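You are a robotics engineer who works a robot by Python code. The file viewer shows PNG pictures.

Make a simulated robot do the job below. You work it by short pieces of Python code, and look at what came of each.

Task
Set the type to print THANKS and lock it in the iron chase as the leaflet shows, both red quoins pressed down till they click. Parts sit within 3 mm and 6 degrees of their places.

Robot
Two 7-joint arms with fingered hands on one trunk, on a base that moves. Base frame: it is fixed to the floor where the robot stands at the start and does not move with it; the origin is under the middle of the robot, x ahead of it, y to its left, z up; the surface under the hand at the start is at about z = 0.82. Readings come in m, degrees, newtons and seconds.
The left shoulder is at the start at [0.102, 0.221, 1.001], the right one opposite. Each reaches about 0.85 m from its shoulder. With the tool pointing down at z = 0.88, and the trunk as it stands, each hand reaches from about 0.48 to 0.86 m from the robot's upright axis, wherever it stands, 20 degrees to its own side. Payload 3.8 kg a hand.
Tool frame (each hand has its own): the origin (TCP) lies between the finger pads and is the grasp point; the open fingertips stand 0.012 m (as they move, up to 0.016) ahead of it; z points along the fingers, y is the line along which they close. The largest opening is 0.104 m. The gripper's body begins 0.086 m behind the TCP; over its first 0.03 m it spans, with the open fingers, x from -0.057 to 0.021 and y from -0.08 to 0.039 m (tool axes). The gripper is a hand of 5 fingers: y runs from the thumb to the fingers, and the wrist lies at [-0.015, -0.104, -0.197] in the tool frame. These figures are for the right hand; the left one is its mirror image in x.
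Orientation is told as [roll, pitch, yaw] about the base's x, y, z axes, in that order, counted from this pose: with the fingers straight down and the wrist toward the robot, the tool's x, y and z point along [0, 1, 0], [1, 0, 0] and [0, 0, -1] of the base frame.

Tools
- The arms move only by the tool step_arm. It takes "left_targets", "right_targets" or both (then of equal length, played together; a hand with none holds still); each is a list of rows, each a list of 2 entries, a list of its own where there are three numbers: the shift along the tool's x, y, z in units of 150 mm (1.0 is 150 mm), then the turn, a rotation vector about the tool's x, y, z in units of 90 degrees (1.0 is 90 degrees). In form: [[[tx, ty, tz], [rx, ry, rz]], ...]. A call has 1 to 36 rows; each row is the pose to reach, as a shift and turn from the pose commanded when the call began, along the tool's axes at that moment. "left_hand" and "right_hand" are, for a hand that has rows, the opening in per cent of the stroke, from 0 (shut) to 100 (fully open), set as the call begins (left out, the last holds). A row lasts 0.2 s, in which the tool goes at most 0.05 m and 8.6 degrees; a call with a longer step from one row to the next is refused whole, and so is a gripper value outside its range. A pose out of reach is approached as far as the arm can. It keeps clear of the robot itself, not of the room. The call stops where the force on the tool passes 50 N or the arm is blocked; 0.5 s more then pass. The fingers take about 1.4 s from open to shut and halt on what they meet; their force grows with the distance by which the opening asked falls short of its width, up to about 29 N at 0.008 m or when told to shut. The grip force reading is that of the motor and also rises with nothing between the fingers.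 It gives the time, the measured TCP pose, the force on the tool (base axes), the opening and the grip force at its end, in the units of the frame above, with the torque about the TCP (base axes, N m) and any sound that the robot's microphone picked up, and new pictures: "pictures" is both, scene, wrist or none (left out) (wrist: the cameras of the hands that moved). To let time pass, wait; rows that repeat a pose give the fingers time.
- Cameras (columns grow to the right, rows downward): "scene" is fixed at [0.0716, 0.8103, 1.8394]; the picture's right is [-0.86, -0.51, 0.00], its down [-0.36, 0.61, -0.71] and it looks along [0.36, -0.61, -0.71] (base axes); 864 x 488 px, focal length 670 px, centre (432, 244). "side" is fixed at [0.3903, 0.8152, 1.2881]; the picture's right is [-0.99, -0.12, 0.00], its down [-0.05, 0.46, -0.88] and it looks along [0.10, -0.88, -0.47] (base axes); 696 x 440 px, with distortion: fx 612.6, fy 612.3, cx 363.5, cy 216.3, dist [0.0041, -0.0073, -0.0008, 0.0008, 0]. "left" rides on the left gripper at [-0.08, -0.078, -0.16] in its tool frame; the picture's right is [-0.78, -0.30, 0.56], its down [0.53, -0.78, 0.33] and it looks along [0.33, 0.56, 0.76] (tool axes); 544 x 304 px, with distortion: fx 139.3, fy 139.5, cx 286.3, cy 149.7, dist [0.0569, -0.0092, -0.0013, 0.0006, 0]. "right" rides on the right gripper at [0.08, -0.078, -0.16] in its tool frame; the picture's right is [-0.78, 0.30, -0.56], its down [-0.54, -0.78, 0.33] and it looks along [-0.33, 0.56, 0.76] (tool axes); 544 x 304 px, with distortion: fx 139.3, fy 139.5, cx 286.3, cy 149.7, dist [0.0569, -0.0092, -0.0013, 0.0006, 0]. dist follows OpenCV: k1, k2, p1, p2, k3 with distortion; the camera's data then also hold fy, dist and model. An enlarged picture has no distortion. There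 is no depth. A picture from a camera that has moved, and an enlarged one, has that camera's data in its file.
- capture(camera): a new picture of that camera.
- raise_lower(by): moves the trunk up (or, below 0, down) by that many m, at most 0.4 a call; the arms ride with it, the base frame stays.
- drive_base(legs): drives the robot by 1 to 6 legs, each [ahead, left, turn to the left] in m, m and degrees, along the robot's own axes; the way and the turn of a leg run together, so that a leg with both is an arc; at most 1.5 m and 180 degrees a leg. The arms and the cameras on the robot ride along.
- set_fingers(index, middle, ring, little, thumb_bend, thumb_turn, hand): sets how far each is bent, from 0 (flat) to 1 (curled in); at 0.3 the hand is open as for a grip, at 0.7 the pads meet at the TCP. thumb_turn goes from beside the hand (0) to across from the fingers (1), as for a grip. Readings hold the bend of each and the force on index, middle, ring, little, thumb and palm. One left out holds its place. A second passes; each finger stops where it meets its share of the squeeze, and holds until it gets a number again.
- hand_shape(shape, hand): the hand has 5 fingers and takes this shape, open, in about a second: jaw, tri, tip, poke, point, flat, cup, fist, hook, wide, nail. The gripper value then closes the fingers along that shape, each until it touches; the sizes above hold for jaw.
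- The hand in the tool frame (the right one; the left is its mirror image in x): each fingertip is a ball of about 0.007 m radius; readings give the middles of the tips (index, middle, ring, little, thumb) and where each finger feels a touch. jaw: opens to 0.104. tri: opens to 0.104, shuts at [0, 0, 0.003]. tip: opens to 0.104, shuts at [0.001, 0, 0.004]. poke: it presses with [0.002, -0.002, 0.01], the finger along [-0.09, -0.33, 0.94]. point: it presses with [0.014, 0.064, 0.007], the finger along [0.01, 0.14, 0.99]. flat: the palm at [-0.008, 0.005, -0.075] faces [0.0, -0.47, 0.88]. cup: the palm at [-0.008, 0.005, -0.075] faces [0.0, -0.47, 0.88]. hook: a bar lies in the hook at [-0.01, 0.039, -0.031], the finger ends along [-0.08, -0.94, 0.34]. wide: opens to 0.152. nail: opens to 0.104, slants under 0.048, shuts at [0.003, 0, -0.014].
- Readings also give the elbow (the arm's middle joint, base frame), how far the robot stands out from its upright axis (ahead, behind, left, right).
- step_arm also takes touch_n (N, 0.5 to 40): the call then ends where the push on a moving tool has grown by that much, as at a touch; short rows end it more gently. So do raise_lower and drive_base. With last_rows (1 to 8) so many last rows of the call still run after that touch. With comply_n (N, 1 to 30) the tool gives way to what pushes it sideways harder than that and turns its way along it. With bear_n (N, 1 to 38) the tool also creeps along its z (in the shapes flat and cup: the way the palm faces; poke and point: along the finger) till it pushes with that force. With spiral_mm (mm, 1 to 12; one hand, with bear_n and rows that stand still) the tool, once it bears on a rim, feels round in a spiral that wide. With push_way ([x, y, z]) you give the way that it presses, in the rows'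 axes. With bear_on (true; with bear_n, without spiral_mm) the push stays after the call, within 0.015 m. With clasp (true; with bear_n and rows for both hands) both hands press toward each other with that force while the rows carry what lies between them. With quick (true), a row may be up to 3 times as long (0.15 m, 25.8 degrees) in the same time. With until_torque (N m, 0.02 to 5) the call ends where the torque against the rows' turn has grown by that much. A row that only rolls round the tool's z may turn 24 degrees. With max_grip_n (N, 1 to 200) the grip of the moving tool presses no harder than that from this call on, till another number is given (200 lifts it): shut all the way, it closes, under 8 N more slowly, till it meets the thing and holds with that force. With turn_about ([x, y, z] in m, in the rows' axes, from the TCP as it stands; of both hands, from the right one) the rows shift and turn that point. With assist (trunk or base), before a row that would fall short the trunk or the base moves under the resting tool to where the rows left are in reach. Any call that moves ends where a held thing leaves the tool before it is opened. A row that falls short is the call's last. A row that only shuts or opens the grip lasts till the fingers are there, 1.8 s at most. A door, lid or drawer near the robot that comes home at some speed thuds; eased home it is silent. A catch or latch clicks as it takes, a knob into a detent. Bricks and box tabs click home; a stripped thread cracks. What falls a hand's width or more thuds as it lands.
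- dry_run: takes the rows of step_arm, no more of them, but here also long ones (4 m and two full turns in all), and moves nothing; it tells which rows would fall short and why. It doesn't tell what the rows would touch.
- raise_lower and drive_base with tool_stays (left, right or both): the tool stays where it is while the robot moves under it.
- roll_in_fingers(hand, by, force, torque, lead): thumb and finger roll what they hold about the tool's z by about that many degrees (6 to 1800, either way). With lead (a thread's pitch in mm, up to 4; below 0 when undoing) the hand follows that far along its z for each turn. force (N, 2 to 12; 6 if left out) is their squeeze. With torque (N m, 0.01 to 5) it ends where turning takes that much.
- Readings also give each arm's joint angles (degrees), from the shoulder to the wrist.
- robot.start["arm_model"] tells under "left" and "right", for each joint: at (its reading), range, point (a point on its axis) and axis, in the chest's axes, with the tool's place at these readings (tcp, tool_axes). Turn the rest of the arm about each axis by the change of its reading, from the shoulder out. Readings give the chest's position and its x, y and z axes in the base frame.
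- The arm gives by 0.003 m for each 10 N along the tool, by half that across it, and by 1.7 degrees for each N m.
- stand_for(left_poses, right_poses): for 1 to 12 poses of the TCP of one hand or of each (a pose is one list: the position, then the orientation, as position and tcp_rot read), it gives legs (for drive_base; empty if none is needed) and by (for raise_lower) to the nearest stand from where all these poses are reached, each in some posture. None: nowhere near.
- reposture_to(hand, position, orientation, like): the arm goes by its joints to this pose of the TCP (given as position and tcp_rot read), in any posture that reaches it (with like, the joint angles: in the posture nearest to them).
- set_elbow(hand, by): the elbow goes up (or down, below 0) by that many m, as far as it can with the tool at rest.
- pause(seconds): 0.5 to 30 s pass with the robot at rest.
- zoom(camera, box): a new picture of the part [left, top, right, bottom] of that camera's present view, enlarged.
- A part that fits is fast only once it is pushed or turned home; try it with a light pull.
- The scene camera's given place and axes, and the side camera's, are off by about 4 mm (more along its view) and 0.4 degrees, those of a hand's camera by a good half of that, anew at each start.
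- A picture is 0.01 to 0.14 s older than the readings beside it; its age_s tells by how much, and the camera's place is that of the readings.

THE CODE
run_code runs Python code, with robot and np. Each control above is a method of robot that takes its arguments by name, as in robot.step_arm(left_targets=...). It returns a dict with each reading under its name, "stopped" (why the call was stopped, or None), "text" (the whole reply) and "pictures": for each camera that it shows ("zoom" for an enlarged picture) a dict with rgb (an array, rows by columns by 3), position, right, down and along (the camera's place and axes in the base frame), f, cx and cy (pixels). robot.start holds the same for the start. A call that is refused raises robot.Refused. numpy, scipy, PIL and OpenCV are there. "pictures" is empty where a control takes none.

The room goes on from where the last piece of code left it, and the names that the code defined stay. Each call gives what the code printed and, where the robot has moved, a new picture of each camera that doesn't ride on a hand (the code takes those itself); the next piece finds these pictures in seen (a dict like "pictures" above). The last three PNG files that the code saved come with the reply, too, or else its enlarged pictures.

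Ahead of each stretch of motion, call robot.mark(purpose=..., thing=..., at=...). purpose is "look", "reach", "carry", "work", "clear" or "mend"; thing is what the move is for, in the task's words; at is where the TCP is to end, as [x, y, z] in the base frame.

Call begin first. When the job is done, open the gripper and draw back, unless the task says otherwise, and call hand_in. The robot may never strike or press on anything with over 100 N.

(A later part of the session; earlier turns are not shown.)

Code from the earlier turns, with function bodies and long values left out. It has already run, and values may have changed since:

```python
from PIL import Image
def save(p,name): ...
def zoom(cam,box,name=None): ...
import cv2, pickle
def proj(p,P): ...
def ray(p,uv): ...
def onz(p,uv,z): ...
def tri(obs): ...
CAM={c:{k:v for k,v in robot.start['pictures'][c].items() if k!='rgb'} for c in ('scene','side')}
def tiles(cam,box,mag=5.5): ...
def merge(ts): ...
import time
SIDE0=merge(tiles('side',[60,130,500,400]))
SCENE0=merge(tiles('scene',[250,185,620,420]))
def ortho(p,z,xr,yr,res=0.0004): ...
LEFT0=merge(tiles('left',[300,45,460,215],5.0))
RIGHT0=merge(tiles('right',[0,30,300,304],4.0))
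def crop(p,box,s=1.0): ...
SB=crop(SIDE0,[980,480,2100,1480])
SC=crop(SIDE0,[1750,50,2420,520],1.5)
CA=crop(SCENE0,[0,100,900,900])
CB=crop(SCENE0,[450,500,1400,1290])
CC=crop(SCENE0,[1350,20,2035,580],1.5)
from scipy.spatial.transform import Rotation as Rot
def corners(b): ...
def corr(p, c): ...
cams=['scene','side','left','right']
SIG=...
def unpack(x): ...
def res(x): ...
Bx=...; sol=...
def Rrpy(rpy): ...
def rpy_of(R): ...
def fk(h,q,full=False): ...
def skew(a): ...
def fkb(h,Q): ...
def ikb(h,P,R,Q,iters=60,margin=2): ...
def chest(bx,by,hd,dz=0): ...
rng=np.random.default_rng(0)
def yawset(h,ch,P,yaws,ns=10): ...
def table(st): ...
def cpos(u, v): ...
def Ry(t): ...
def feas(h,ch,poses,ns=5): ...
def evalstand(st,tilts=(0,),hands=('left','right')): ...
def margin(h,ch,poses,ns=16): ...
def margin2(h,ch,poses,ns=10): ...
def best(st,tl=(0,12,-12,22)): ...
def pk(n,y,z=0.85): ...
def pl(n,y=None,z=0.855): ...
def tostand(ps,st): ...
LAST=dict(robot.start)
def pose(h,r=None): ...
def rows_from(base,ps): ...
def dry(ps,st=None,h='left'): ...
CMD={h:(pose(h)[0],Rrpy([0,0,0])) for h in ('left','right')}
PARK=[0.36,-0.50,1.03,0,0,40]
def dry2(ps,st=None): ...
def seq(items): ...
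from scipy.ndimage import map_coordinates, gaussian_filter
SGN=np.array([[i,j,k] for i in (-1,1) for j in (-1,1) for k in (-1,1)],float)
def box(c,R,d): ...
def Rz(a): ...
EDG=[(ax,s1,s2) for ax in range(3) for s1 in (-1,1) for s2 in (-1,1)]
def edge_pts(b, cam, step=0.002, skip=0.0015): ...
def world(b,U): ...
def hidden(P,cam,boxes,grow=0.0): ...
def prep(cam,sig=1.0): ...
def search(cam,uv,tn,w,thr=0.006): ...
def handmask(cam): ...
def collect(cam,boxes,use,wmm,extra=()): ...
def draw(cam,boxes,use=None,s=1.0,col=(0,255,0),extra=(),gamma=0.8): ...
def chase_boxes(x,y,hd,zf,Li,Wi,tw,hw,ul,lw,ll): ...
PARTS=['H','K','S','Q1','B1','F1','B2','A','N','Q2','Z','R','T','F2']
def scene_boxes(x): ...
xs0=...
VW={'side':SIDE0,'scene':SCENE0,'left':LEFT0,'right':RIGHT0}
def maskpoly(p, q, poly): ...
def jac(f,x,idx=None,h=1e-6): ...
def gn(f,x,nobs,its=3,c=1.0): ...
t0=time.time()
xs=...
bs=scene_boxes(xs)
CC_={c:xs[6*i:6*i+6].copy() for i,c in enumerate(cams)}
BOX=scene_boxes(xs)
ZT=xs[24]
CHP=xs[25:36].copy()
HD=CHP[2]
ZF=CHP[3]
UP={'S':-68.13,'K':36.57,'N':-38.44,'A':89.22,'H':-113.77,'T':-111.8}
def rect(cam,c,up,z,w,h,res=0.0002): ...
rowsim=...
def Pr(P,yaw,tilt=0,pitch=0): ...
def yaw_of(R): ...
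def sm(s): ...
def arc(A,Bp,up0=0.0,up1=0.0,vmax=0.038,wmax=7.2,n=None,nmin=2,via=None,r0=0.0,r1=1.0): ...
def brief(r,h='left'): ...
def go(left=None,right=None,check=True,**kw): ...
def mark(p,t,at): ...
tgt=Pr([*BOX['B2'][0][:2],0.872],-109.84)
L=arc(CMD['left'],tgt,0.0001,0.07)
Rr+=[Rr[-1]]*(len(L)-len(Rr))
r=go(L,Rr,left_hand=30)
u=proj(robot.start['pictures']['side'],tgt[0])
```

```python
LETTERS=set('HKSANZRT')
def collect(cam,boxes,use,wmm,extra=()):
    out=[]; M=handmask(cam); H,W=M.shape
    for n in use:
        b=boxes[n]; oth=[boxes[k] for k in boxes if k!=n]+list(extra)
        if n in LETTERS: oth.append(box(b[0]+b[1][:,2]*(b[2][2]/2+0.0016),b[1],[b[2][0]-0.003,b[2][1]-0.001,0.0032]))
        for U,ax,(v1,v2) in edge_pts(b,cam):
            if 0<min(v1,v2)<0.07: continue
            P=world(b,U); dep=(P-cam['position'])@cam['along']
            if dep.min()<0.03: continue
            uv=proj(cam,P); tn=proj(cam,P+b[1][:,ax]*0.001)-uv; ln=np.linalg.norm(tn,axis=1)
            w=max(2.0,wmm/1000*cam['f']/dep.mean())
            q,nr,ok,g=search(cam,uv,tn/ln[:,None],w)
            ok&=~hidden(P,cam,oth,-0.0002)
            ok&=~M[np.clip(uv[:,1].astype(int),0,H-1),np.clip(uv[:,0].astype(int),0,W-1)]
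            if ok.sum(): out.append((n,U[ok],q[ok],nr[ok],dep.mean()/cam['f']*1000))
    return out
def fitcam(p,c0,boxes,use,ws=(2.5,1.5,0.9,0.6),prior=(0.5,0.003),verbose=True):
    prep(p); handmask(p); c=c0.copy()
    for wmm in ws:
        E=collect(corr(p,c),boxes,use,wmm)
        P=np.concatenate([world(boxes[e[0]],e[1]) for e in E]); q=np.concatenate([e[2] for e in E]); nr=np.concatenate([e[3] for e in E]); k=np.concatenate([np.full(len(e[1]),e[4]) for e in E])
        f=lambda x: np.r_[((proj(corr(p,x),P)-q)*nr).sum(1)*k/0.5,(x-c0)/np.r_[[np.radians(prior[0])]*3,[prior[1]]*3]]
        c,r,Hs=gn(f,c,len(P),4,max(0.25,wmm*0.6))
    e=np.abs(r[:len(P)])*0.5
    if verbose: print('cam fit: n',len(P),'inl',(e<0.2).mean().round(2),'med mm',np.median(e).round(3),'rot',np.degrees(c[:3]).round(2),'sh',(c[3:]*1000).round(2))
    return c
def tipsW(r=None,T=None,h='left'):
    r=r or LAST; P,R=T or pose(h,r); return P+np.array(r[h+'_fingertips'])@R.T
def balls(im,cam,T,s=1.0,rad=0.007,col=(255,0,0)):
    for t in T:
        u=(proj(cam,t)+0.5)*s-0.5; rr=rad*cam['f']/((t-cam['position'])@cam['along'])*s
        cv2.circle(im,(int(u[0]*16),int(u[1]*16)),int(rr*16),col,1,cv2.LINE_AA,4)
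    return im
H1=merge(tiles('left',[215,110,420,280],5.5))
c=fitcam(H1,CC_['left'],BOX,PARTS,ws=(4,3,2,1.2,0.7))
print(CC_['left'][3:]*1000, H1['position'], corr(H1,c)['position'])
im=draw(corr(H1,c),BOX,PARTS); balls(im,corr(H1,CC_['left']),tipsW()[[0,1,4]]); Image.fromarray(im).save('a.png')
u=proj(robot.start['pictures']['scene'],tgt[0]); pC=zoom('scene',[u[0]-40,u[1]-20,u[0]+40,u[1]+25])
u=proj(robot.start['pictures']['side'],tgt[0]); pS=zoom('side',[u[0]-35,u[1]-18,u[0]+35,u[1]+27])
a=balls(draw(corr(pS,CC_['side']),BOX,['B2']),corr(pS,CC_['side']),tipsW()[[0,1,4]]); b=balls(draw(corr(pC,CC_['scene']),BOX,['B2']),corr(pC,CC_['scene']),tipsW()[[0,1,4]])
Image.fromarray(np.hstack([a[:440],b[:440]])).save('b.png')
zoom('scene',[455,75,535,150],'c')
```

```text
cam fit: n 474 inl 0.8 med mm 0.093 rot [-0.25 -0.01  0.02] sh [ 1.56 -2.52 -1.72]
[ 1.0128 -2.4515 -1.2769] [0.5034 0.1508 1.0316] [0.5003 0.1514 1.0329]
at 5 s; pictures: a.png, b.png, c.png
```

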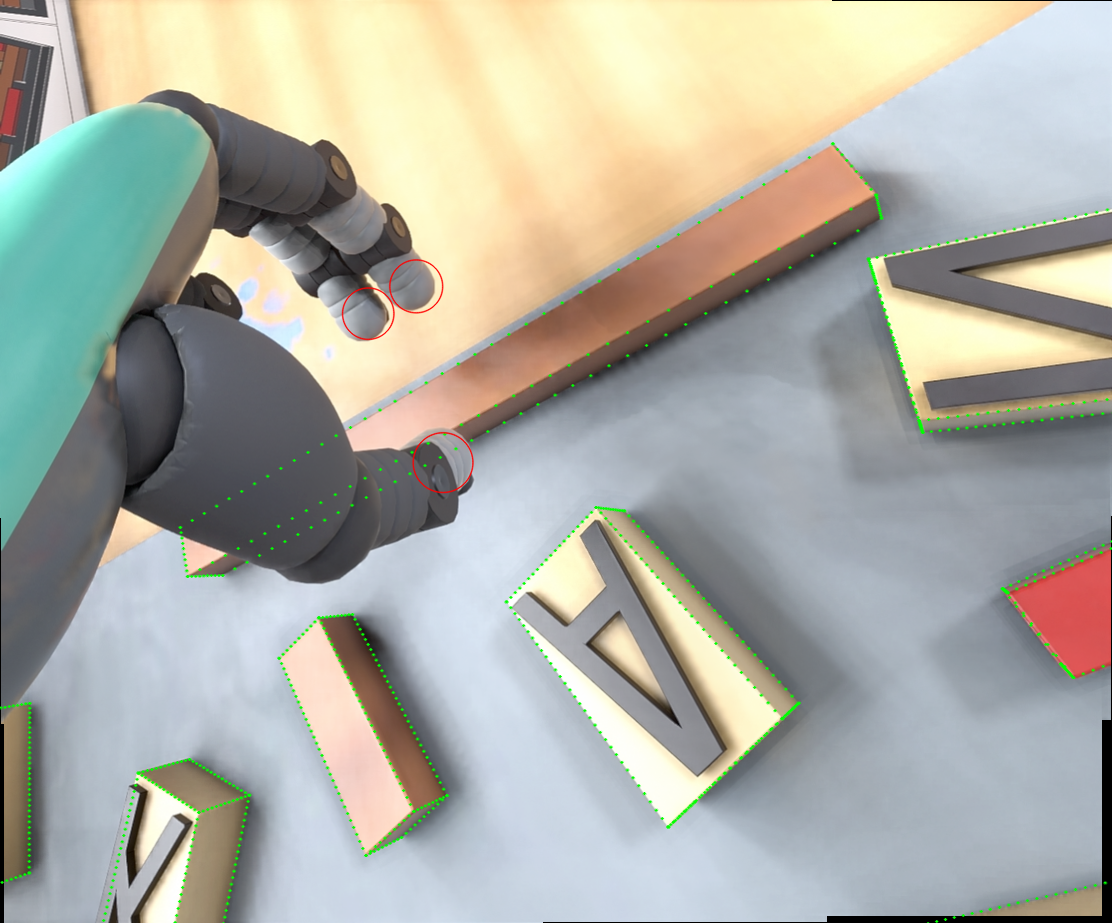

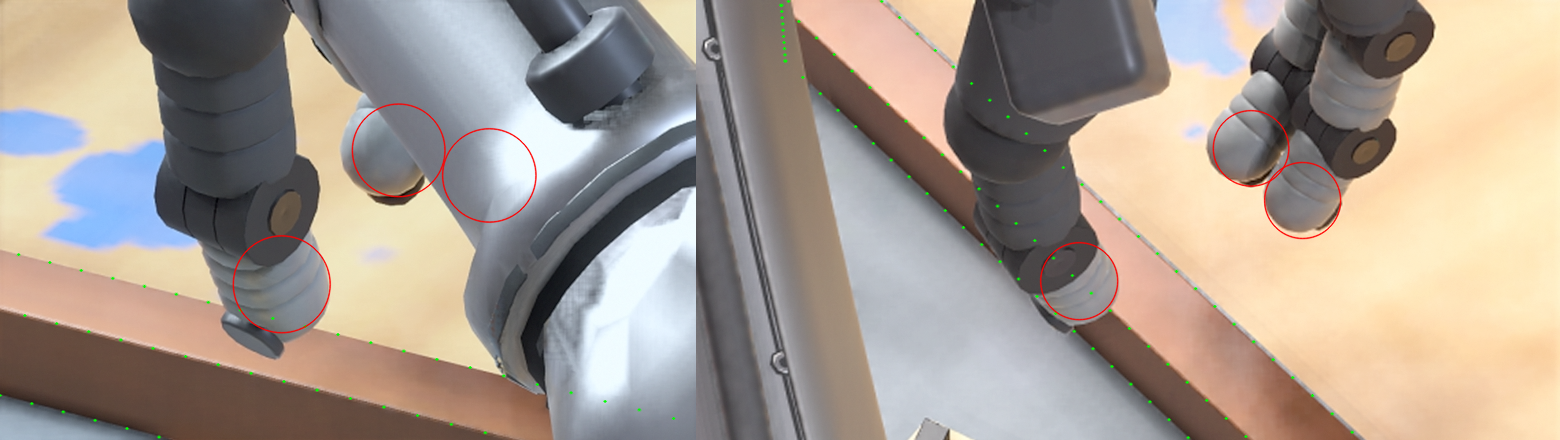

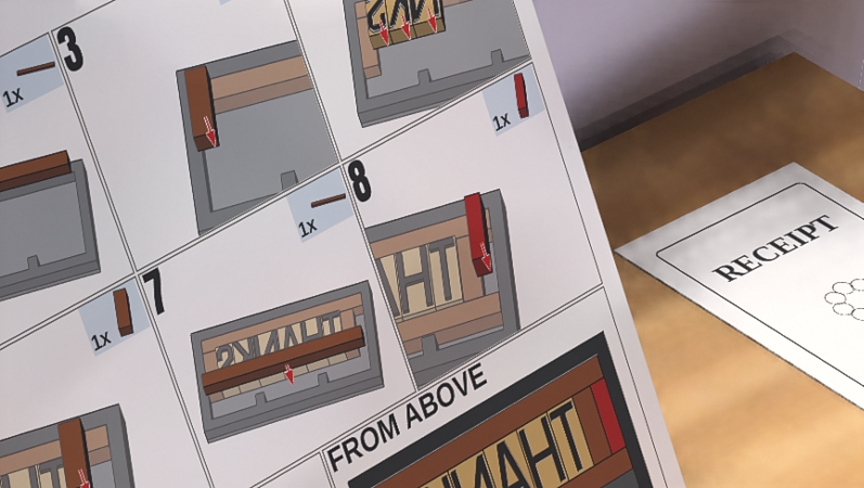

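```python
cs,cc,chd=corr(pS,CC_['side']),corr(pC,CC_['scene']),corr(H1,c)
T=tipsW()
X,e=tri([(cs,(389,152)),(cc,(547,148)),(chd,(364,316))]); print('middle',X,e,(X-T[1])*1000)
X,e=tri([(cc,(605,194)),(chd,(410,285))]); print('index',X,e,(X-T[0])*1000)
X,e=tri([(cs,(278,286)),(cc,(381,279)),(chd,(442,460))]); print('thumb',X,e,(X-T[4])*1000)
# how the arm chose its posture, against a plain least-motion model
def simq(h,q0,ps,ch=None,W=np.ones(7)):
    c_,Rc=ch or (np.array(LAST['chest position']),np.array(LAST['chest axes']).T); Q=np.radians([q0]); out=[]
    for P,R in ps:
        Q,e,pts=ikb(h,(Rc.T@(P-c_))[None],(Rc.T@R)[None],Q,iters=15,margin=0); out.append((np.degrees(Q[0]),e[0],Rc@pts[0,3]+c_))
    return out
o=simq('left',robot.start['left_joint angles'],L); print(o[-1], LAST['left_joint angles'],LAST['left_elbow'])
big=cv2.resize(H1['rgb'][200:540,280:540],None,fx=3,fy=3,interpolation=cv2.INTER_CUBIC); Image.fromarray(big).save('a.png')
```

```text
middle [0.5525 0.028  0.8675] [0.1, 0.1, 0.2] [ 1.4037  0.5437 -0.1664]
index [0.5374 0.0324 0.8669] [0.3, 0.3] [ 1.2957 -1.4124 -0.684 ]
thumb [0.5601 0.0735 0.8692] [0.2, 0.4, 0.3] [ 0.3428  0.1187 -0.1843]
(array([ 89.2759,  25.202 , -48.0584,  80.9015,  98.5494, -99.6871, -55.8435]), np.float64(3.2210287493135335e-16), array([0.3667, 0.3258, 0.9273])) [92.5, 27.7, -53.5, 81.4, 102.7, -96.2, -56.3] [0.366, 0.336, 0.9405]
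at 5 s; pictures: a.png
```

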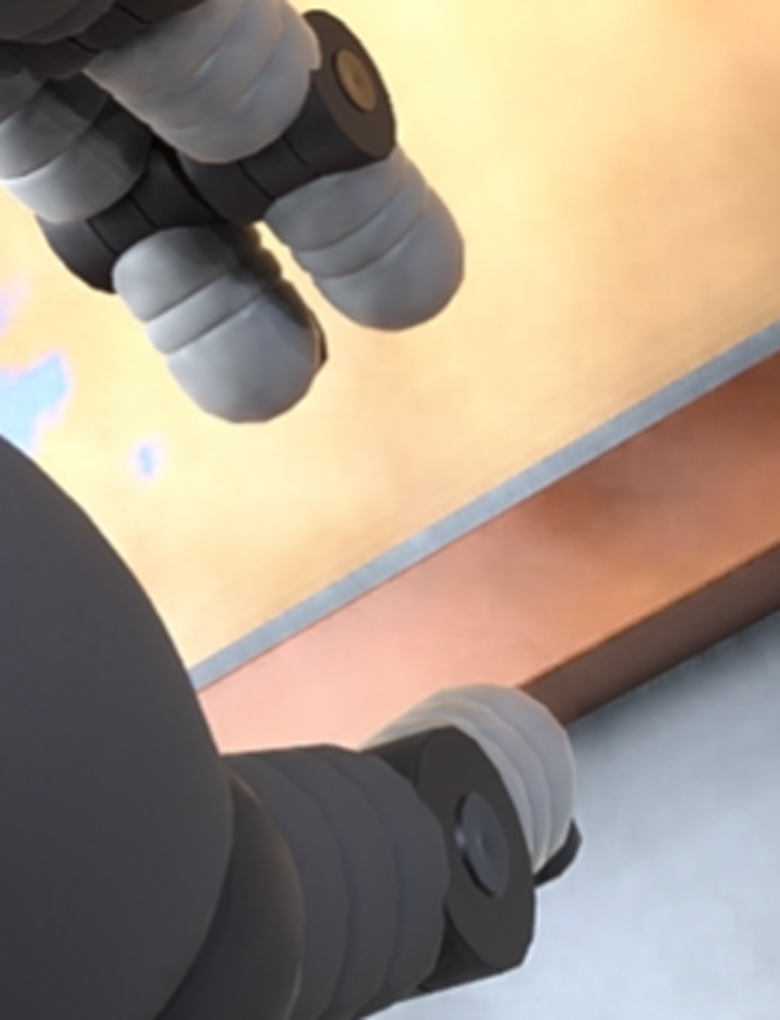

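```python
def cpos(u,v,z=None):
    p=CHP[:2]+(Rz(HD-90)@[u/1000,v/1000,0])[:2]
    return p if z is None else np.array([*p,z])
def cuv(P): return (Rz(HD-90).T@(np.asarray(P)-[*CHP[:2],ZF]))*1000
g=Pr(CMD['left'][0]*[1,1,0]+[0.0007,0.0007,0.8445],-109.84,0,-4)
mark('reach','long bar for the head',g[0])
r=go(arc(CMD['left'],g,n=4))
r=go([g],left_hand=0,max_grip_n=8)
print('elbow',r['left_elbow'])
pL=zoom('left',[235,125,345,205],'a')
```

```text
t 6.5 stopped None | pos [0.553  0.0535 0.8445] rot [0.0, -4.0, -109.8] | err mm [-1.   0.4  0. ] deg [-0.   -0.    0.04]
  F [-0.3, -0.8, 0.3] M [0.02, 0.0, 0.02] open 0.0313 grip 0.0 ff [0.1, 0.0, 0.0, 0.0, 0.1, 0.0]
  tips [[-0.0088, 0.0212, 0.0047], [0.0074, 0.0221, 0.0047], [0.0252, -0.0079, -0.0554], [0.0353, -0.0077, -0.0626], [0.0, -0.024, 0.0029]] q [87.9, 28.9, -52.3, 81.2, 103.7, -93.7, -59.7] elbow [0.3559, 0.3421, 0.9237]
  > left joints allow a turn about the tool's z of: [100.0, -230.0]
t 7.8 stopped None | pos [0.5533 0.0535 0.8447] rot [0.0, -3.9, -109.9] | err mm [-0.7  0.4  0.2] deg [ 0.09 -0.03 -0.06]
  F [-0.4, -0.2, -0.3] M [-0.03, 0.03, 0.02] open 0.0135 grip 8.1 ff [1.2, 2.2, 0.0, 0.0, 3.4, 0.0]
  tips [[-0.0092, 0.0127, 0.0038], [0.0096, 0.0112, 0.0039], [0.025, -0.0069, -0.0561], [0.0371, -0.0076, -0.0617], [0.0003, -0.0153, 0.0025]] q [88.0, 28.9, -52.4, 81.1, 103.6, -93.7, -59.7] elbow [0.3559, 0.3421, 0.9237]
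  > left_touch: [[-0.0094, 0.0076, 0.003], [0.0091, 0.0068, 0.0041], -, -, [-0.0005, -0.0088, 0.0031]]
  > left joints allow a turn about the tool's z of: [100.0, -230.0]
elbow [0.3559, 0.3421, 0.9237]
at 8 s; pictures: scene, side, a.png
```

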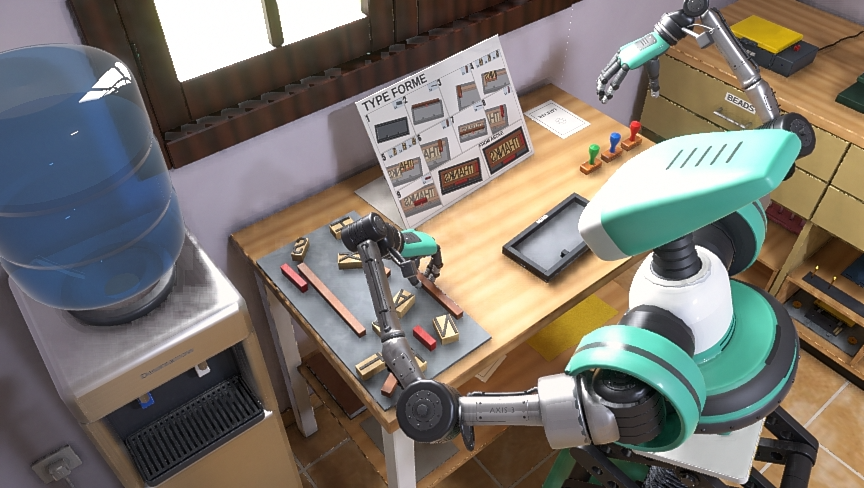

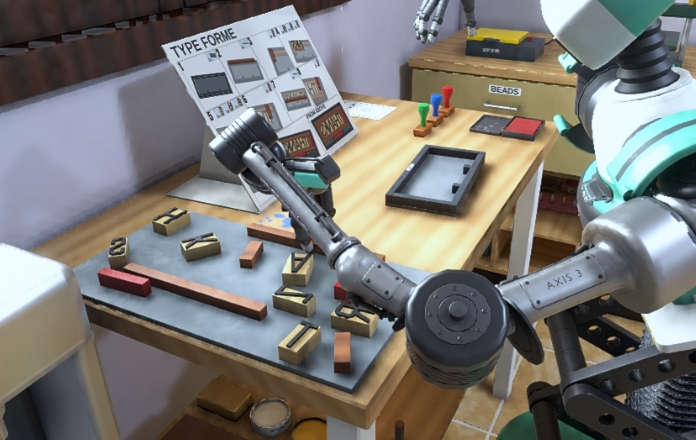

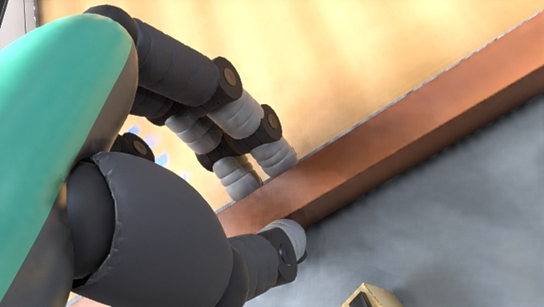

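```python
def armpts(q,h='left',ch=None):
    c_,Rc=ch or (np.array(LAST['chest position']),np.array(LAST['chest axes']).T)
    p,r,pts,axs=fkb(h,np.radians([q])); return pts[0]@Rc.T+c_
def segd(a,b,c_,d):
    s=np.linspace(0,1,40)[:,None]; A=a+(b-a)*s; u=d-c_; t=np.clip((A-c_)@u/(u@u),0,1)[:,None]; return np.linalg.norm(A-(c_+t*u),axis=1).min()
def sight(q,P,cam):
    p=armpts(q); o=CAM[cam]['position']
    return round(min(segd(p[1],p[3],o,P)-0.055,segd(p[3],p[3]+1e-6,o,P)-0.07,segd(p[3],p[5],o,P)-0.04,segd(p[5],p[6],o,P)-0.045),3)
def report(ps,q0=None,every=2):
    o=simq('left',q0 or LAST['left_joint angles'],ps)
    for i,((P,R),(q,e,el)) in enumerate(zip(ps,o)):
        if i%every==0 or i==len(ps)-1: print(i,P.round(3),round(yaw_of(R)),'elbow',el.round(3),'q',q.round(0),'err',round(e,4))
    print('sight side/scene',sight(o[-1][0],ps[-1][0],'side'),sight(o[-1][0],ps[-1][0],'scene')); return o
hov=Pr(cpos(0,40.5,0.865),HD,0,-4)
L=arc(CMD['left'],hov,0.075,0.055); o=report(L)
print(armpts(LAST['left_joint angles']))
```

```text
0 [0.554 0.053 0.85 ] -110 elbow [0.359 0.341 0.924] q [ 88.  29. -52.  81. 104. -94. -59.] err 0.0
2 [0.544 0.034 0.885] -103 elbow [0.362 0.342 0.935] q [ 91.  29. -51.  86. 103. -91. -48.] err 0.0
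4 [ 0.524 -0.006  0.899] -90 elbow [0.361 0.345 0.937] q [ 91.  30. -53.  97.  96. -83. -27.] err 0.0
6 [ 0.504 -0.046  0.905] -76 elbow [0.366 0.338 0.944] q [ 93.  28. -57. 105.  86. -77.  -5.] err 0.0
8 [ 0.484 -0.086  0.908] -63 elbow [0.377 0.316 0.956] q [ 97.  24. -61. 110.  74. -77.  19.] err 0.0
10 [ 0.464 -0.125  0.907] -49 elbow [0.389 0.278 0.971] q [101.  16. -66. 112.  62. -82.  41.] err 0.0
12 [ 0.443 -0.165  0.904] -36 elbow [0.396 0.224 0.986] q [104.   6. -71. 109.  54. -90.  60.] err 0.0
14 [ 0.423 -0.205  0.896] -22 elbow [0.39  0.163 0.997] q [107.  -6. -75. 102.  49. -99.  77.] err 0.0
16 [ 0.412 -0.228  0.871] -14 elbow [0.381 0.128 0.992] q [ 106.  -13.  -79.   97.   46. -103.   86.] err 0.0
17 [ 0.411 -0.228  0.865] -14 elbow [0.381 0.128 0.989] q [ 105.  -13.  -79.   97.   46. -102.   86.] err 0.0
sight side/scene -0.04 -0.021
[[0.1027 0.1525 1.0009]
 [0.1027 0.2216 1.0009]
 [0.1743 0.264  0.9734]
 [0.3584 0.3421 0.922 ]
 [0.4526 0.2954 0.9506]
 [0.6077 0.1592 1.0351]
 [0.5956 0.1253 0.9935]]
at 8 s; pictures: none, as the robot has not moved
```

```python
def nullscan(T,ns=300):
    c_,Rc=(np.array(LAST['chest position']),np.array(LAST['chest axes']).T)
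    Q0=np.radians([100,20,-50,100,70,-90,50])+rng.normal(0,1,(ns,7))*np.radians([30,25,35,15,35,15,40])
    Q,e,pts=ikb('left',np.tile(Rc.T@(T[0]-c_),(ns,1)),np.tile(Rc.T@T[1],(ns,1,1)),Q0,iters=50,margin=0)
    ok=(e<2e-4)&(Q[:,5]<0); el=(pts[:,3]@Rc.T+c_)[ok]; Q=np.degrees(Q[ok])
    last=-1
    for i in np.argsort(el[:,2]):
        if el[i,2]>last+0.025 and el[i,2]>0.9:
            last=el[i,2]; print(el[i].round(3),Q[i].round(0),'side',sight(Q[i],T[0]-[0,0,0.02],'side'),'scene',sight(Q[i],T[0]-[0,0,0.02],'scene'))
nullscan(hov); print(); nullscan(Pr(cpos(-103,7,0.86),HD,0,-3))
```

```text
[0.352 0.102 0.901] [  85.  -19.  -69.   97.   23. -113.   70.] side 0.024 scene -0.002
[0.365 0.112 0.927] [  91.  -16.  -72.   97.   30. -110.   76.] side 0.001 scene -0.011
[0.374 0.12  0.952] [  97.  -15.  -75.   97.   37. -107.   80.] side -0.021 scene -0.019
[0.379 0.126 0.977] [ 103.  -13.  -78.   97.   43. -104.   84.] side -0.04 scene -0.026
[0.382 0.13  1.002] [ 108.  -12.  -81.   97.   49. -100.   88.] side -0.047 scene -0.032
[0.381 0.134 1.028] [114. -12. -84.  97.  54. -97.  91.] side -0.035 scene -0.037
[0.378 0.136 1.053] [119. -11. -87.  97.  59. -92.  94.] side -0.014 scene -0.037
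[0.372 0.136 1.079] [125. -11. -91.  97.  64. -88.  96.] side 0.009 scene -0.033
[0.363 0.135 1.105] [131. -11. -94.  97.  70. -83.  98.] side 0.036 scene -0.029
[0.347 0.131 1.137] [139. -12. -98.  97.  76. -76. 100.] side 0.07 scene -0.026
[0.328 0.126 1.162] [ 146.  -13. -102.   97.   82.  -70.  102.] side 0.101 scene -0.038
[0.261 0.1   1.216] [ 165.  -19. -112.   97.   99.  -53.  101.] side 0.114 scene -0.017

[0.381 0.207 0.908] [  88.    3.  -69.  121.   36. -115.   77.] side 0.004 scene -0.018
[0.388 0.217 0.934] [  94.    5.  -72.  121.   42. -112.   82.] side -0.008 scene -0.024
[0.393 0.224 0.961] [ 100.    6.  -76.  121.   47. -108.   86.] side -0.03 scene -0.031
[0.396 0.23  0.986] [ 105.    7.  -79.  121.   51. -104.   89.] side -0.05 scene -0.035
[0.396 0.235 1.012] [ 110.    8.  -82.  121.   55. -100.   92.] side -0.066 scene -0.038
[0.393 0.237 1.037] [116.   9. -85. 121.  59. -96.  95.] side -0.046 scene -0.035
[0.389 0.239 1.063] [121.   9. -88. 121.  62. -92.  97.] side -0.023 scene -0.031
[0.382 0.239 1.088] [127.   9. -92. 121.  66. -88.  99.] side 0.001 scene -0.027
[0.373 0.237 1.115] [133.   9. -95. 121.  69. -83. 102.] side 0.027 scene -0.023
[0.358 0.233 1.145] [ 139.    8. -100.  121.   73.  -77.  104.] side 0.059 scene -0.019
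[0.34  0.226 1.173] [ 146.    6. -104.  121.   77.  -71.  105.] side 0.092 scene -0.016
[0.315 0.214 1.203] [ 154.    4. -108.  121.   82.  -63.  107.] side 0.111 scene -0.042
[0.274 0.194 1.238] [ 166.   -0. -114.  121.   89.  -53.  108.] side 0.111 scene -0.028
at 8 s; pictures: none, as the robot has not moved
```

```python
hov=Pr(cpos(0,40.5,0.869),HD,0,-4)
mark('carry','long bar for the head',hov[0])
r=go(arc(CMD['left'],hov,0.075,0.05))
by=round(1.14-r['left_elbow'][2],3)
r=robot.set_elbow(hand='left',by=by); LAST.update(r); brief(r)
H2=merge(tiles('left',[215,90,400,260],5.5)); save(H2,'a.png')
S2=merge(tiles('side',[375,125,500,222],6)); save(S2,'b.png')
```

```text
t 11.9 stopped None | pos [ 0.4107 -0.2298  0.8681] rot [0.0, -3.9, -14.4] | err mm [-0.7 -1.7 -0.9] deg [ 0.02  0.1  -0.12]
  F [1.2, -0.1, -0.8] M [0.02, -0.02, -0.01] open 0.0126 grip 8.1 ff [2.7, 4.6, 0.0, 0.0, 7.3, 0.1]
  tips [[-0.0069, 0.0118, 0.0034], [0.0071, 0.0123, 0.0045], [0.0249, -0.0039, -0.0657], [0.0376, -0.0057, -0.0713], [0.0, -0.0132, 0.0032]] q [116.9, -11.5, -85.2, 97.0, 57.2, -94.7, 91.9] elbow [0.3806, 0.1331, 1.0397]
  > left_touch: [[-0.008, 0.0076, 0.0028], [0.008, 0.0074, 0.0045], -, -, [0.0006, -0.0092, 0.0031]]
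  > left joints allow a turn about the tool's z of: [150.0, -30.0]
t 13.2 stopped None | pos [ 0.411  -0.2302  0.868 ] rot [0.0, -3.9, -14.5] | err mm [-0.4 -2.1 -1. ] deg [ 0.02  0.1  -0.22]
  F [-0.4, -0.6, 0.1] M [-0.03, 0.0, 0.0] open 0.0125 grip 7.7 ff [2.9, 4.3, 0.0, 0.0, 7.2, 0.0]
  tips [[-0.0069, 0.0118, 0.0034], [0.0071, 0.0123, 0.0045], [0.0249, -0.0039, -0.0657], [0.0376, -0.0057, -0.0713], [0.0, -0.0132, 0.0032]] q [141.3, -12.5, -99.4, 96.8, 78.3, -74.5, 100.1] elbow [0.3406, 0.1302, 1.1444]
  > left_touch: [[-0.0082, 0.007, 0.0036], [0.0078, 0.007, 0.0047], -, -, [-0.0005, -0.0086, 0.003]]
at 13 s; pictures: scene, side, a.png, b.png
```

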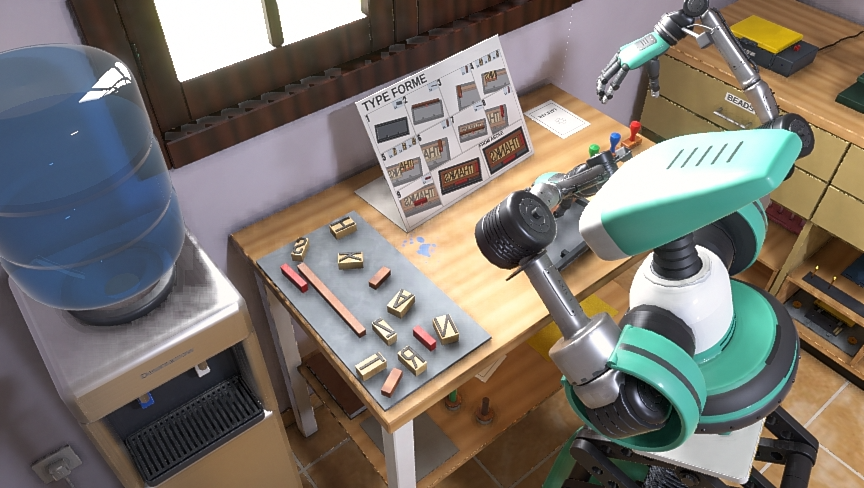

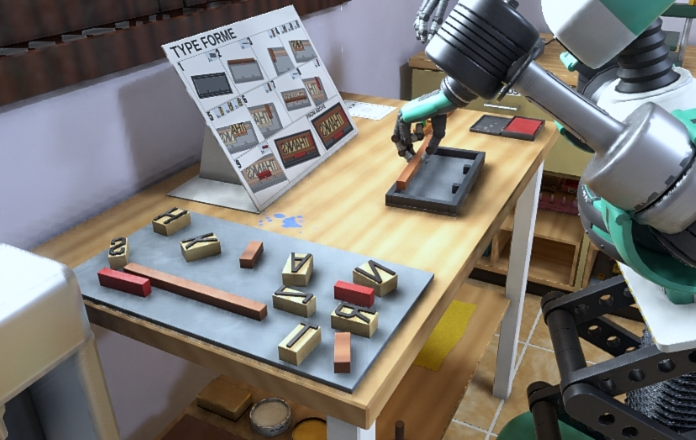

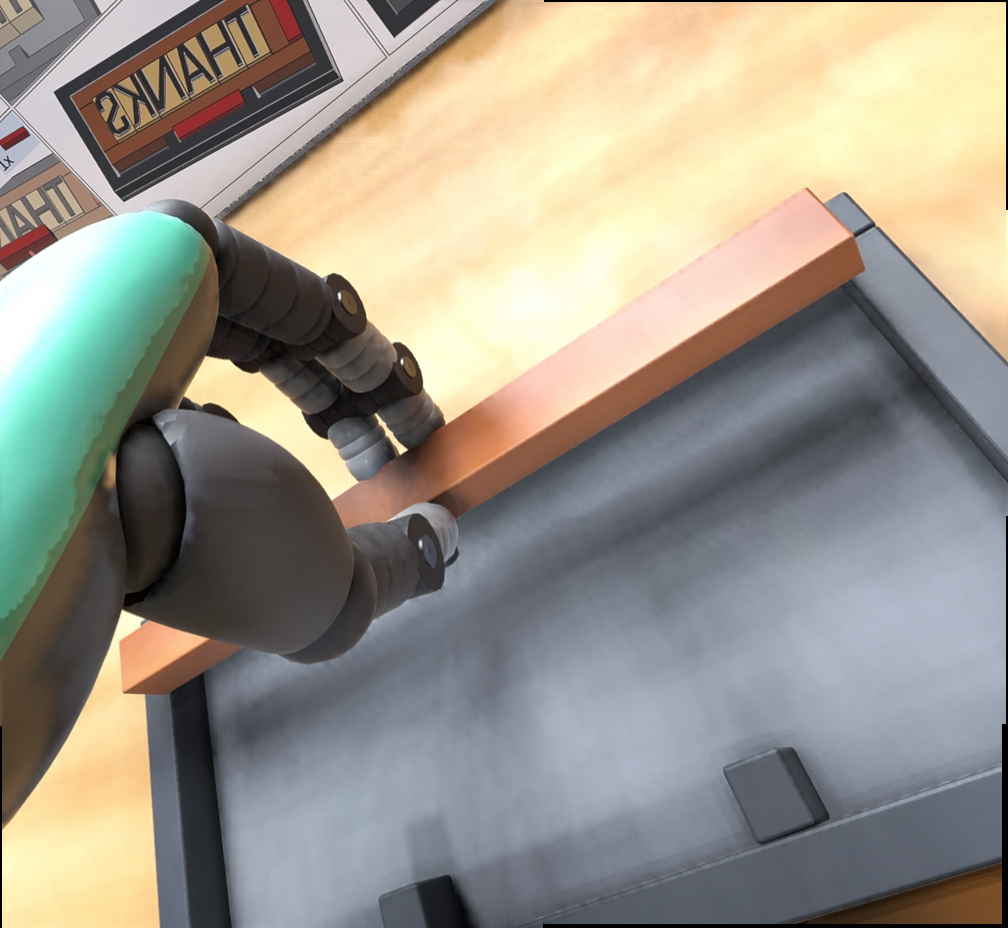

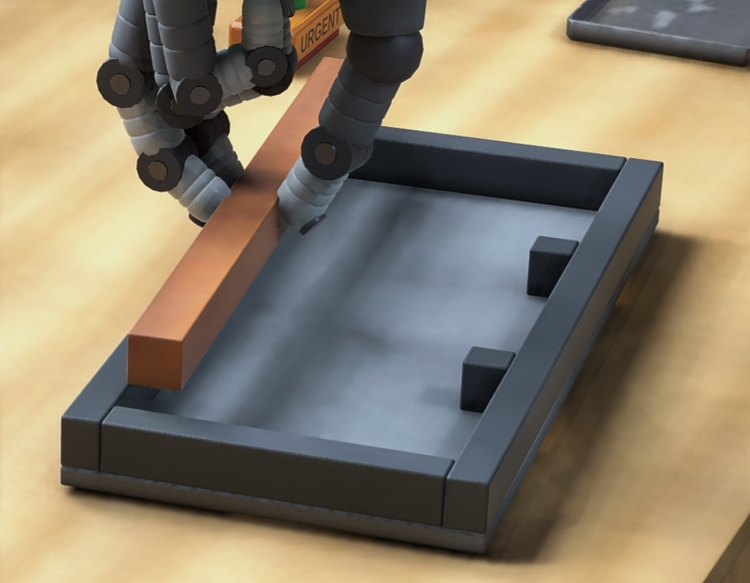

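```python
CH=['wH','wF','wL','wR','lL','lR']
def maskhand(p,c,T=None,r=None,hand=False):
    r=r or LAST; P,R=T or pose('left',r); cam=corr(p,c); tp=np.array(r['left_fingertips'])
    m=np.zeros(p['rgb'].shape[:2],np.uint8); caps=[]
    for i in (0,1,2,3):
        t=tp[i]
        if t[2]>-0.03: k1=t+[0,0.016,-0.012]; k2=np.array([t[0],max(0.042,t[1]+0.012),-0.038]); caps+=[(t,k1,0.0085),(k1,k2,0.010),(k2,np.array([t[0],0.03,-0.08]),0.012)]
        else: caps+=[(t,np.array([t[0],0.02,-0.03]),0.010),(np.array([t[0],0.02,-0.03]),np.array([t[0],0.04,-0.05]),0.011)]
    t=tp[4]; k1=t+[0,-0.011,-0.016]; k2=np.array([0,(t[1]-0.05)/2-0.005,-0.05])
    caps+=[(t,k1,0.0092),(k1,k2,0.011),(k2,np.array([0,-0.04,-0.08]),0.014)]
    for a,b,rad in caps:
        for s in np.linspace(0,1,14):
            X=P+R@(a+(b-a)*s); d=(X-cam['position'])@cam['along']
            if d>0.03: u=proj(cam,X); cv2.circle(m,(int(u[0]),int(u[1])),int(rad*cam['f']/d),1,-1)
    if hand:
        poly=[(-900,-200),(0,240),(130,195),(200,190),(260,270),(240,420),(330,480),(385,590),(360,650),(290,675),(125,615),(60,780),(-200,1200),(-900,1200)]
        uv=[((u-H2['cx'])/H2['f']*p['f']+p['cx'],(v-H2['cy'])/H2['f']*p['f']+p['cy']) for u,v in poly]; cv2.fillPoly(m,[np.int32(uv)],1)
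    p['_m']=m.astype(bool)|(p['rgb'].sum(2)==0)
def moved(b,x): return (b[0]+x[3:6],Rot.from_rotvec(x[:3]).as_matrix()@b[1],b[2])
def fitpart(views,boxes,n,ws=(2.5,1.5,0.9,0.6),prior=None,verbose=True):
    b0=boxes[n]; x=np.zeros(6); pri=np.array(prior or [0.1,0.1,0.1,0.005,0.005,0.005])
    for wmm in ws:
        bs=dict(boxes); bs[n]=moved(b0,x); D=[]
        for cam in views:
            E=collect(cam,bs,[n],wmm)
            if E: D.append((cam,*[np.concatenate([e[i] for e in E]) for i in (1,2,3)],np.concatenate([np.full(len(e[1]),e[4]) for e in E])))
        f=lambda x: np.concatenate([((proj(cam,world(moved(b0,x),U))-q)*nr).sum(1)*k/0.5 for cam,U,q,nr,k in D]+[x/pri])
        no=sum(len(d[1]) for d in D); x,r,Hs=gn(f,x,no,4,max(0.25,wmm*0.6))
    e=np.abs(r[:no])*0.5
    if verbose: print(n,'fit n',[len(d[1]) for d in D],'inl',(e<0.2).mean().round(2),'med',np.median(e).round(3),'sd',(np.sqrt(np.diag(np.linalg.inv(Hs)))*[57.3,57.3,57.3,1e3,1e3,1e3]).round(2))
    return moved(b0,x)
RC=lambda: Rz(HD-90)
def goalR(n): return RC() if n in ('B1','B2','Q1') else Rz(HD)
def show(n,b):
    q=cuv(b[0]); R=b[1]; G=goalR(n)
    if R[:,0]@G[:,0]<0: G=G@Rz(180)
    rv=np.degrees(RC().T@Rot.from_matrix(R@G.T).as_rotvec())
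    cs=cuv_all(world(b,SGN)); lo=cs[SGN[:,2]<0]
    print('%s u %.2f v %.2f bottom %.2f | turn about u,v,z'%(n,q[0],q[1],q[2]-b[2][2]*500),rv.round(2),'| base u %.2f..%.2f v %.2f..%.2f z %.1f..%.1f'%(lo[:,0].min(),lo[:,0].max(),lo[:,1].min(),lo[:,1].max(),lo[:,2].min(),lo[:,2].max()))
def cuv_all(P): return (np.asarray(P)-[*CHP[:2],ZF])@RC()*1000
def held(b,T0,T1): return (T1[0]+T1[1]@T0[1].T@(b[0]-T0[0]),T1[1]@T0[1].T@b[1],b[2])
BOX['B2']=held(BOX['B2'],g,CMD['left']); show('B2',BOX['B2'])
CL=c.copy(); prep(H2); prep(S2); maskhand(H2,CL,hand=True); maskhand(S2,CC_['side'])
c2=fitcam(H2,CL,BOX,CH,ws=(3,2,1.2,0.7)); cs2=fitcam(S2,CC_['side'],BOX,CH,ws=(0.8,0.6),prior=(0.01,0.0001))
views=[corr(H2,c2),corr(S2,cs2)]
BOX['B2']=fitpart(views,BOX,'B2',ws=(4,3,2,1.2,0.7)); show('B2',BOX['B2'])
for v,nm in zip(views,'ab'):
    im=draw(v,BOX,CH+['B2'],s=1.3); M=cv2.resize(v['_m'].astype(np.uint8),im.shape[1::-1])>0; im[M]=im[M]*[1,0.7,0.7]; Image.fromarray(im).save(nm+'.png')
```

```text
B2 u 0.42 v 41.40 bottom 24.53 | turn about u,v,z [ 0. -0. -0.] | base u -111.21..112.05 v 33.53..49.26 z 24.5..24.5
cam fit: n 198 inl 0.68 med mm 0.084 rot [-0.29 -0.04 -0.22] sh [ 0.62 -2.82 -1.64]
cam fit: n 477 inl 0.75 med mm 0.122 rot [0.07 0.03 0.3 ] sh [-1.   -2.31 -0.69]
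B2 fit n [69, 96] inl 0.87 med 0.114 sd [0.14 0.45 0.06 0.11 0.2  0.21]
B2 u 2.39 v 41.07 bottom 23.39 | turn about u,v,z [-0.78 -1.11  1.27] | base u -109.22..114.30 v 30.63..51.30 z 21.1..25.6
at 13 s; pictures: a.png, b.png
```

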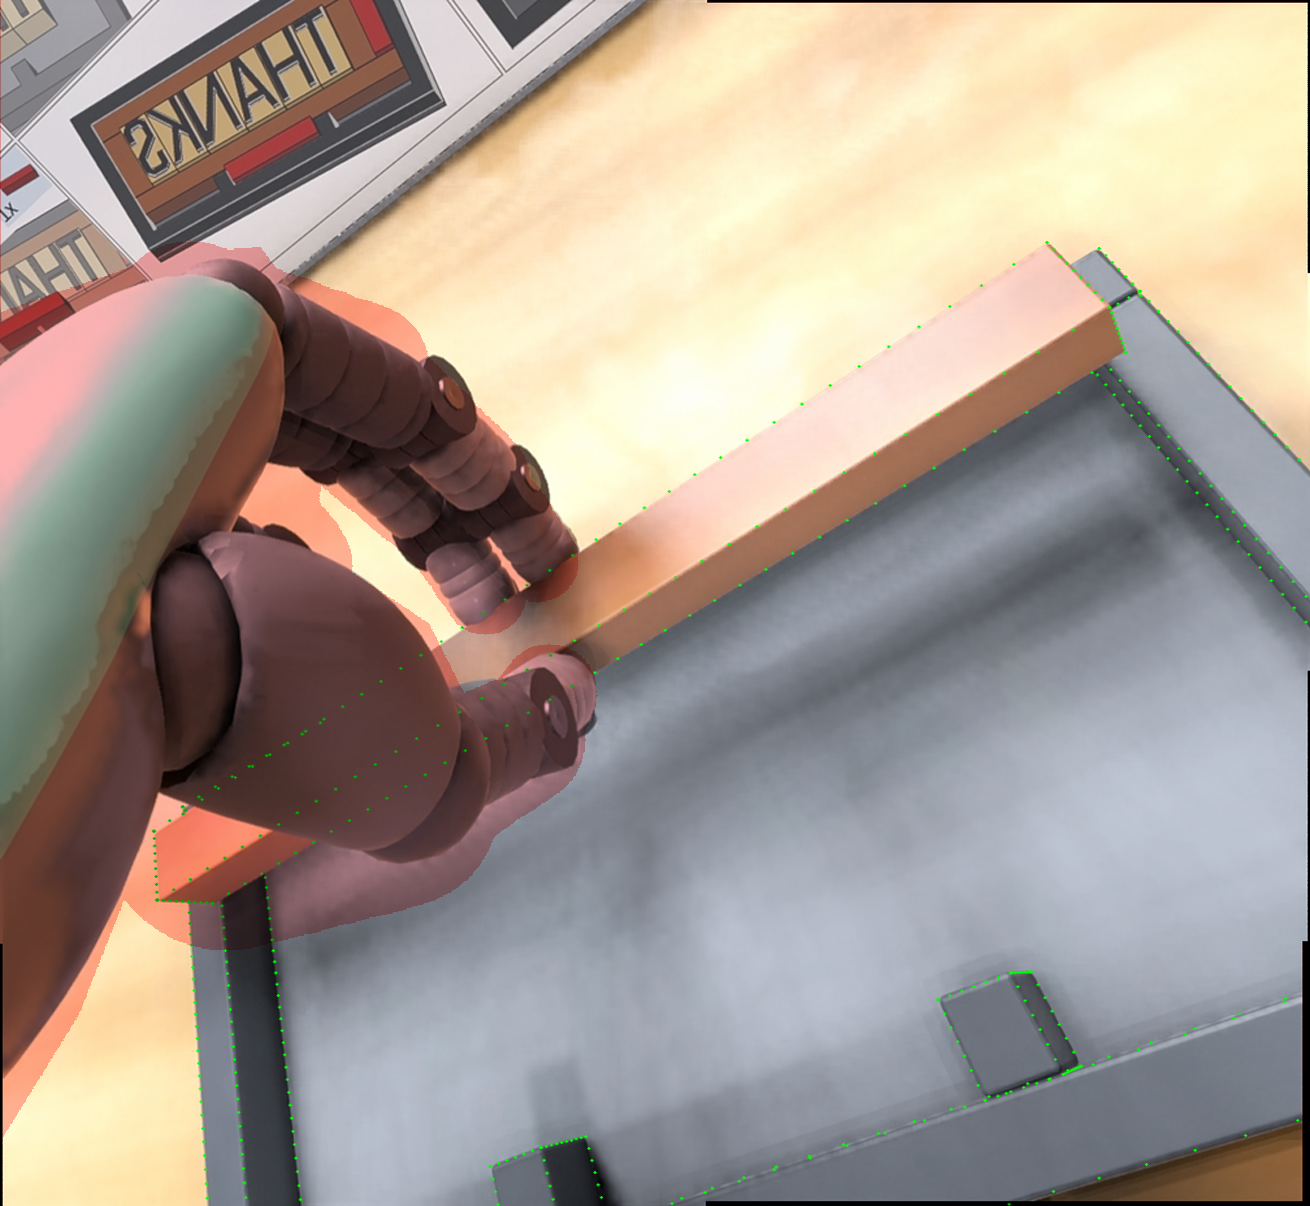

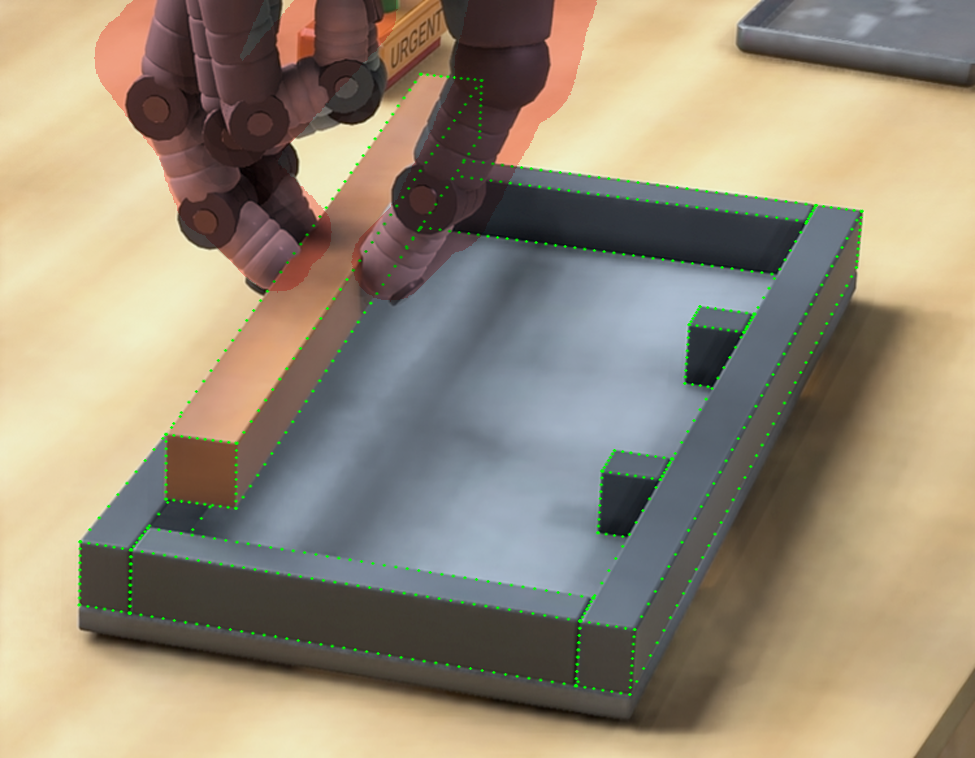

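```python
def maskhand(p,c,T=None,r=None,hand=False):
    r=r or LAST; P,R=T or pose('left',r); cam=corr(p,c); tp=np.array(r['left_fingertips'])
    m=np.zeros(p['rgb'].shape[:2],np.uint8); caps=[]
    for i in (0,1,2,3):
        t=tp[i]
        if t[2]>-0.03: k1=t+[0,0.016,-0.012]; k2=np.array([t[0],max(0.038,t[1]+0.012),-0.038]); caps+=[(t,k1,0.008),(k1,k2,0.009),(k2,np.array([t[0],0.03,-0.08]),0.011)]
        else: caps+=[(t,np.array([t[0],0.01,-0.04]),0.010),(np.array([t[0],0.01,-0.04]),np.array([t[0],0.035,-0.05]),0.011)]
    t=tp[4]; k1=t+[0,-0.010,-0.016]; k2=np.array([0,t[1]*0.5-0.030,-0.05])
    caps+=[(t,k1,0.0085),(k1,k2,0.0095)]
    if not hand: caps+=[(k2,np.array([0,-0.04,-0.08]),0.014)]
    for a,b,rad in caps:
        for s in np.linspace(0,1,14):
            X=P+R@(a+(b-a)*s); d=(X-cam['position'])@cam['along']
            if d>0.03: u=proj(cam,X); cv2.circle(m,(int(u[0]),int(u[1])),int(rad*cam['f']/d),1,-1)
    if hand:
        k=(-t[1]-0.013)*1300
        poly=[(-900,-200),(0,245),(130,200),(200,195),(230,270),(225,410),(320,470+k),(360,560+k),(380,600+k),(355,650+k),(295,670+k),(128,612),(60,760),(-200,1200),(-900,1200)]
        uv=[((u-H2['cx'])/H2['f']*p['f']+p['cx'],(v-H2['cy'])/H2['f']*p['f']+p['cy']) for u,v in poly]; cv2.fillPoly(m,[np.int32(uv)],1)
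    p['_m']=m.astype(bool)|(cv2.dilate((p['rgb'].sum(2)==0).astype(np.uint8),np.ones((9,9)))>0)
INCH=[]
def handbox(Ps,pad=12):
    p=robot.capture(camera='left')['pictures']['left']; A=np.array([p['right'],p['down'],p['along']]); d=(np.array(Ps)-p['position'])@A.T
    K=np.array([[p['f'],0,p['cx']],[0,p['fy'],p['cy']],[0,0,1]]); uv=cv2.projectPoints(d[d[:,2]>0.03],np.zeros(3),np.zeros(3),K,np.array(p['dist']))[0][:,0]
    lo,hi=uv.min(0)-pad,uv.max(0)+pad; return [max(200,lo[0]),max(40,lo[1]),min(440,hi[0]),min(300,hi[1])]
def measure(n=None,ws=(2.5,1.5,1.0,0.6),side=True,also=(),s=1.3,cws=(2.5,1.5,1.0,0.6)):
    global VIEWS,CLc
    Hh=merge(tiles('left',handbox([cpos(u,v,z) for u in (-125,0,125) for v in (-60,60) for z in (ZF+0.01,ZF+0.04)],4),5.5)); prep(Hh); maskhand(Hh,CL,hand=True)
    bs={k:BOX[k] for k in CH+INCH+([n] if n else [])}
    ref=CH+[k for k in INCH if k not in also]
    CLc=fitcam(Hh,CLc,bs,ref,ws=cws); VIEWS=[corr(Hh,CLc)]
    if side:
        Ss=merge(tiles('side',[378,135,494,220],6)); prep(Ss); maskhand(Ss,cs2); VIEWS.append(corr(Ss,cs2))
    for k in ([n] if n else [])+list(also):
        bs[k]=BOX[k]=fitpart(VIEWS,bs,k,ws=ws,prior=None if k==n else [0.002,0.002,0.05,0.003,0.003,0.0003]); show(k,BOX[k])
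    for v,nm in zip(VIEWS,'ab'): Image.fromarray(draw(v,bs,s=s if nm=='b' else 1.0)).save(nm+'.png')
CLc=c2.copy()
def aim(n,u,v,bottom,yaw=0.0,tu=0.0,tv=0.0,frm=None):
    # the hand pose that puts the held part there
    b=BOX[n]; G=goalR(n)
    if b[1][:,0]@G[:,0]<0: G=G@Rz(180)
    G=Rot.from_rotvec(RC()@np.radians([tu,tv,yaw])).as_matrix()@G
    D=G@b[1].T; c_=cpos(u,v,ZF+bottom/1000+b[2][2]/2); P,R=frm or CMD['left']
    return (c_+D@(P-b[0]),D@R)
def carry(n,ps,**kw):
    T0=CMD['left']; r=go(ps,**kw)
    if r is not None: BOX[n]=held(BOX[n],T0,CMD['left'])
    return r
t=aim('B2',0,39.8,17.5); print(t[0],rpy_of(t[1]))
mark('carry','long bar for the head',t[0])
r=carry('B2',arc(CMD['left'],t,n=3))
measure('B2')
```

```text
[ 0.4107 -0.2256  0.8631] [  1.1195  -4.7678 -15.6346]
t 14.1 stopped None | pos [ 0.4092 -0.2263  0.862 ] rot [0.8, -4.7, -15.5] | err mm [-1.5 -0.7 -1.1] deg [-0.29  0.15  0.11]
  F [-0.3, -0.1, 0.5] M [0.01, -0.04, 0.01] open 0.0123 grip 7.8 ff [2.8, 4.3, 0.0, 0.0, 7.1, 0.0]
  tips [[-0.0069, 0.0118, 0.0034], [0.0071, 0.0123, 0.0045], [0.0249, -0.0039, -0.0657], [0.0376, -0.0057, -0.0713], [0.0, -0.0132, 0.0032]] q [136.1, -11.7, -97.4, 98.3, 72.7, -78.6, 99.3] elbow [0.3531, 0.1358, 1.1253]
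  > left_touch: [[-0.0081, 0.0072, 0.0028], [0.008, 0.0072, 0.0038], -, -, [0.0003, -0.0085, 0.003]]
  > left joints allow a turn about the tool's z of: [150.0, -30.0]
cam fit: n 393 inl 0.71 med mm 0.103 rot [-0.31 -0.01 -0.09] sh [ 1.34 -2.7  -0.68]
B2 fit n [98, 97] inl 0.85 med 0.082 sd [0.17 0.41 0.08 0.14 0.15 0.27]
B2 u -0.33 v 38.82 bottom 17.39 | turn about u,v,z [ 0.33 -0.11  0.38] | base u -111.99..111.37 v 30.27..47.46 z 17.1..17.6
at 14 s; pictures: scene, side, a.png, b.png
```

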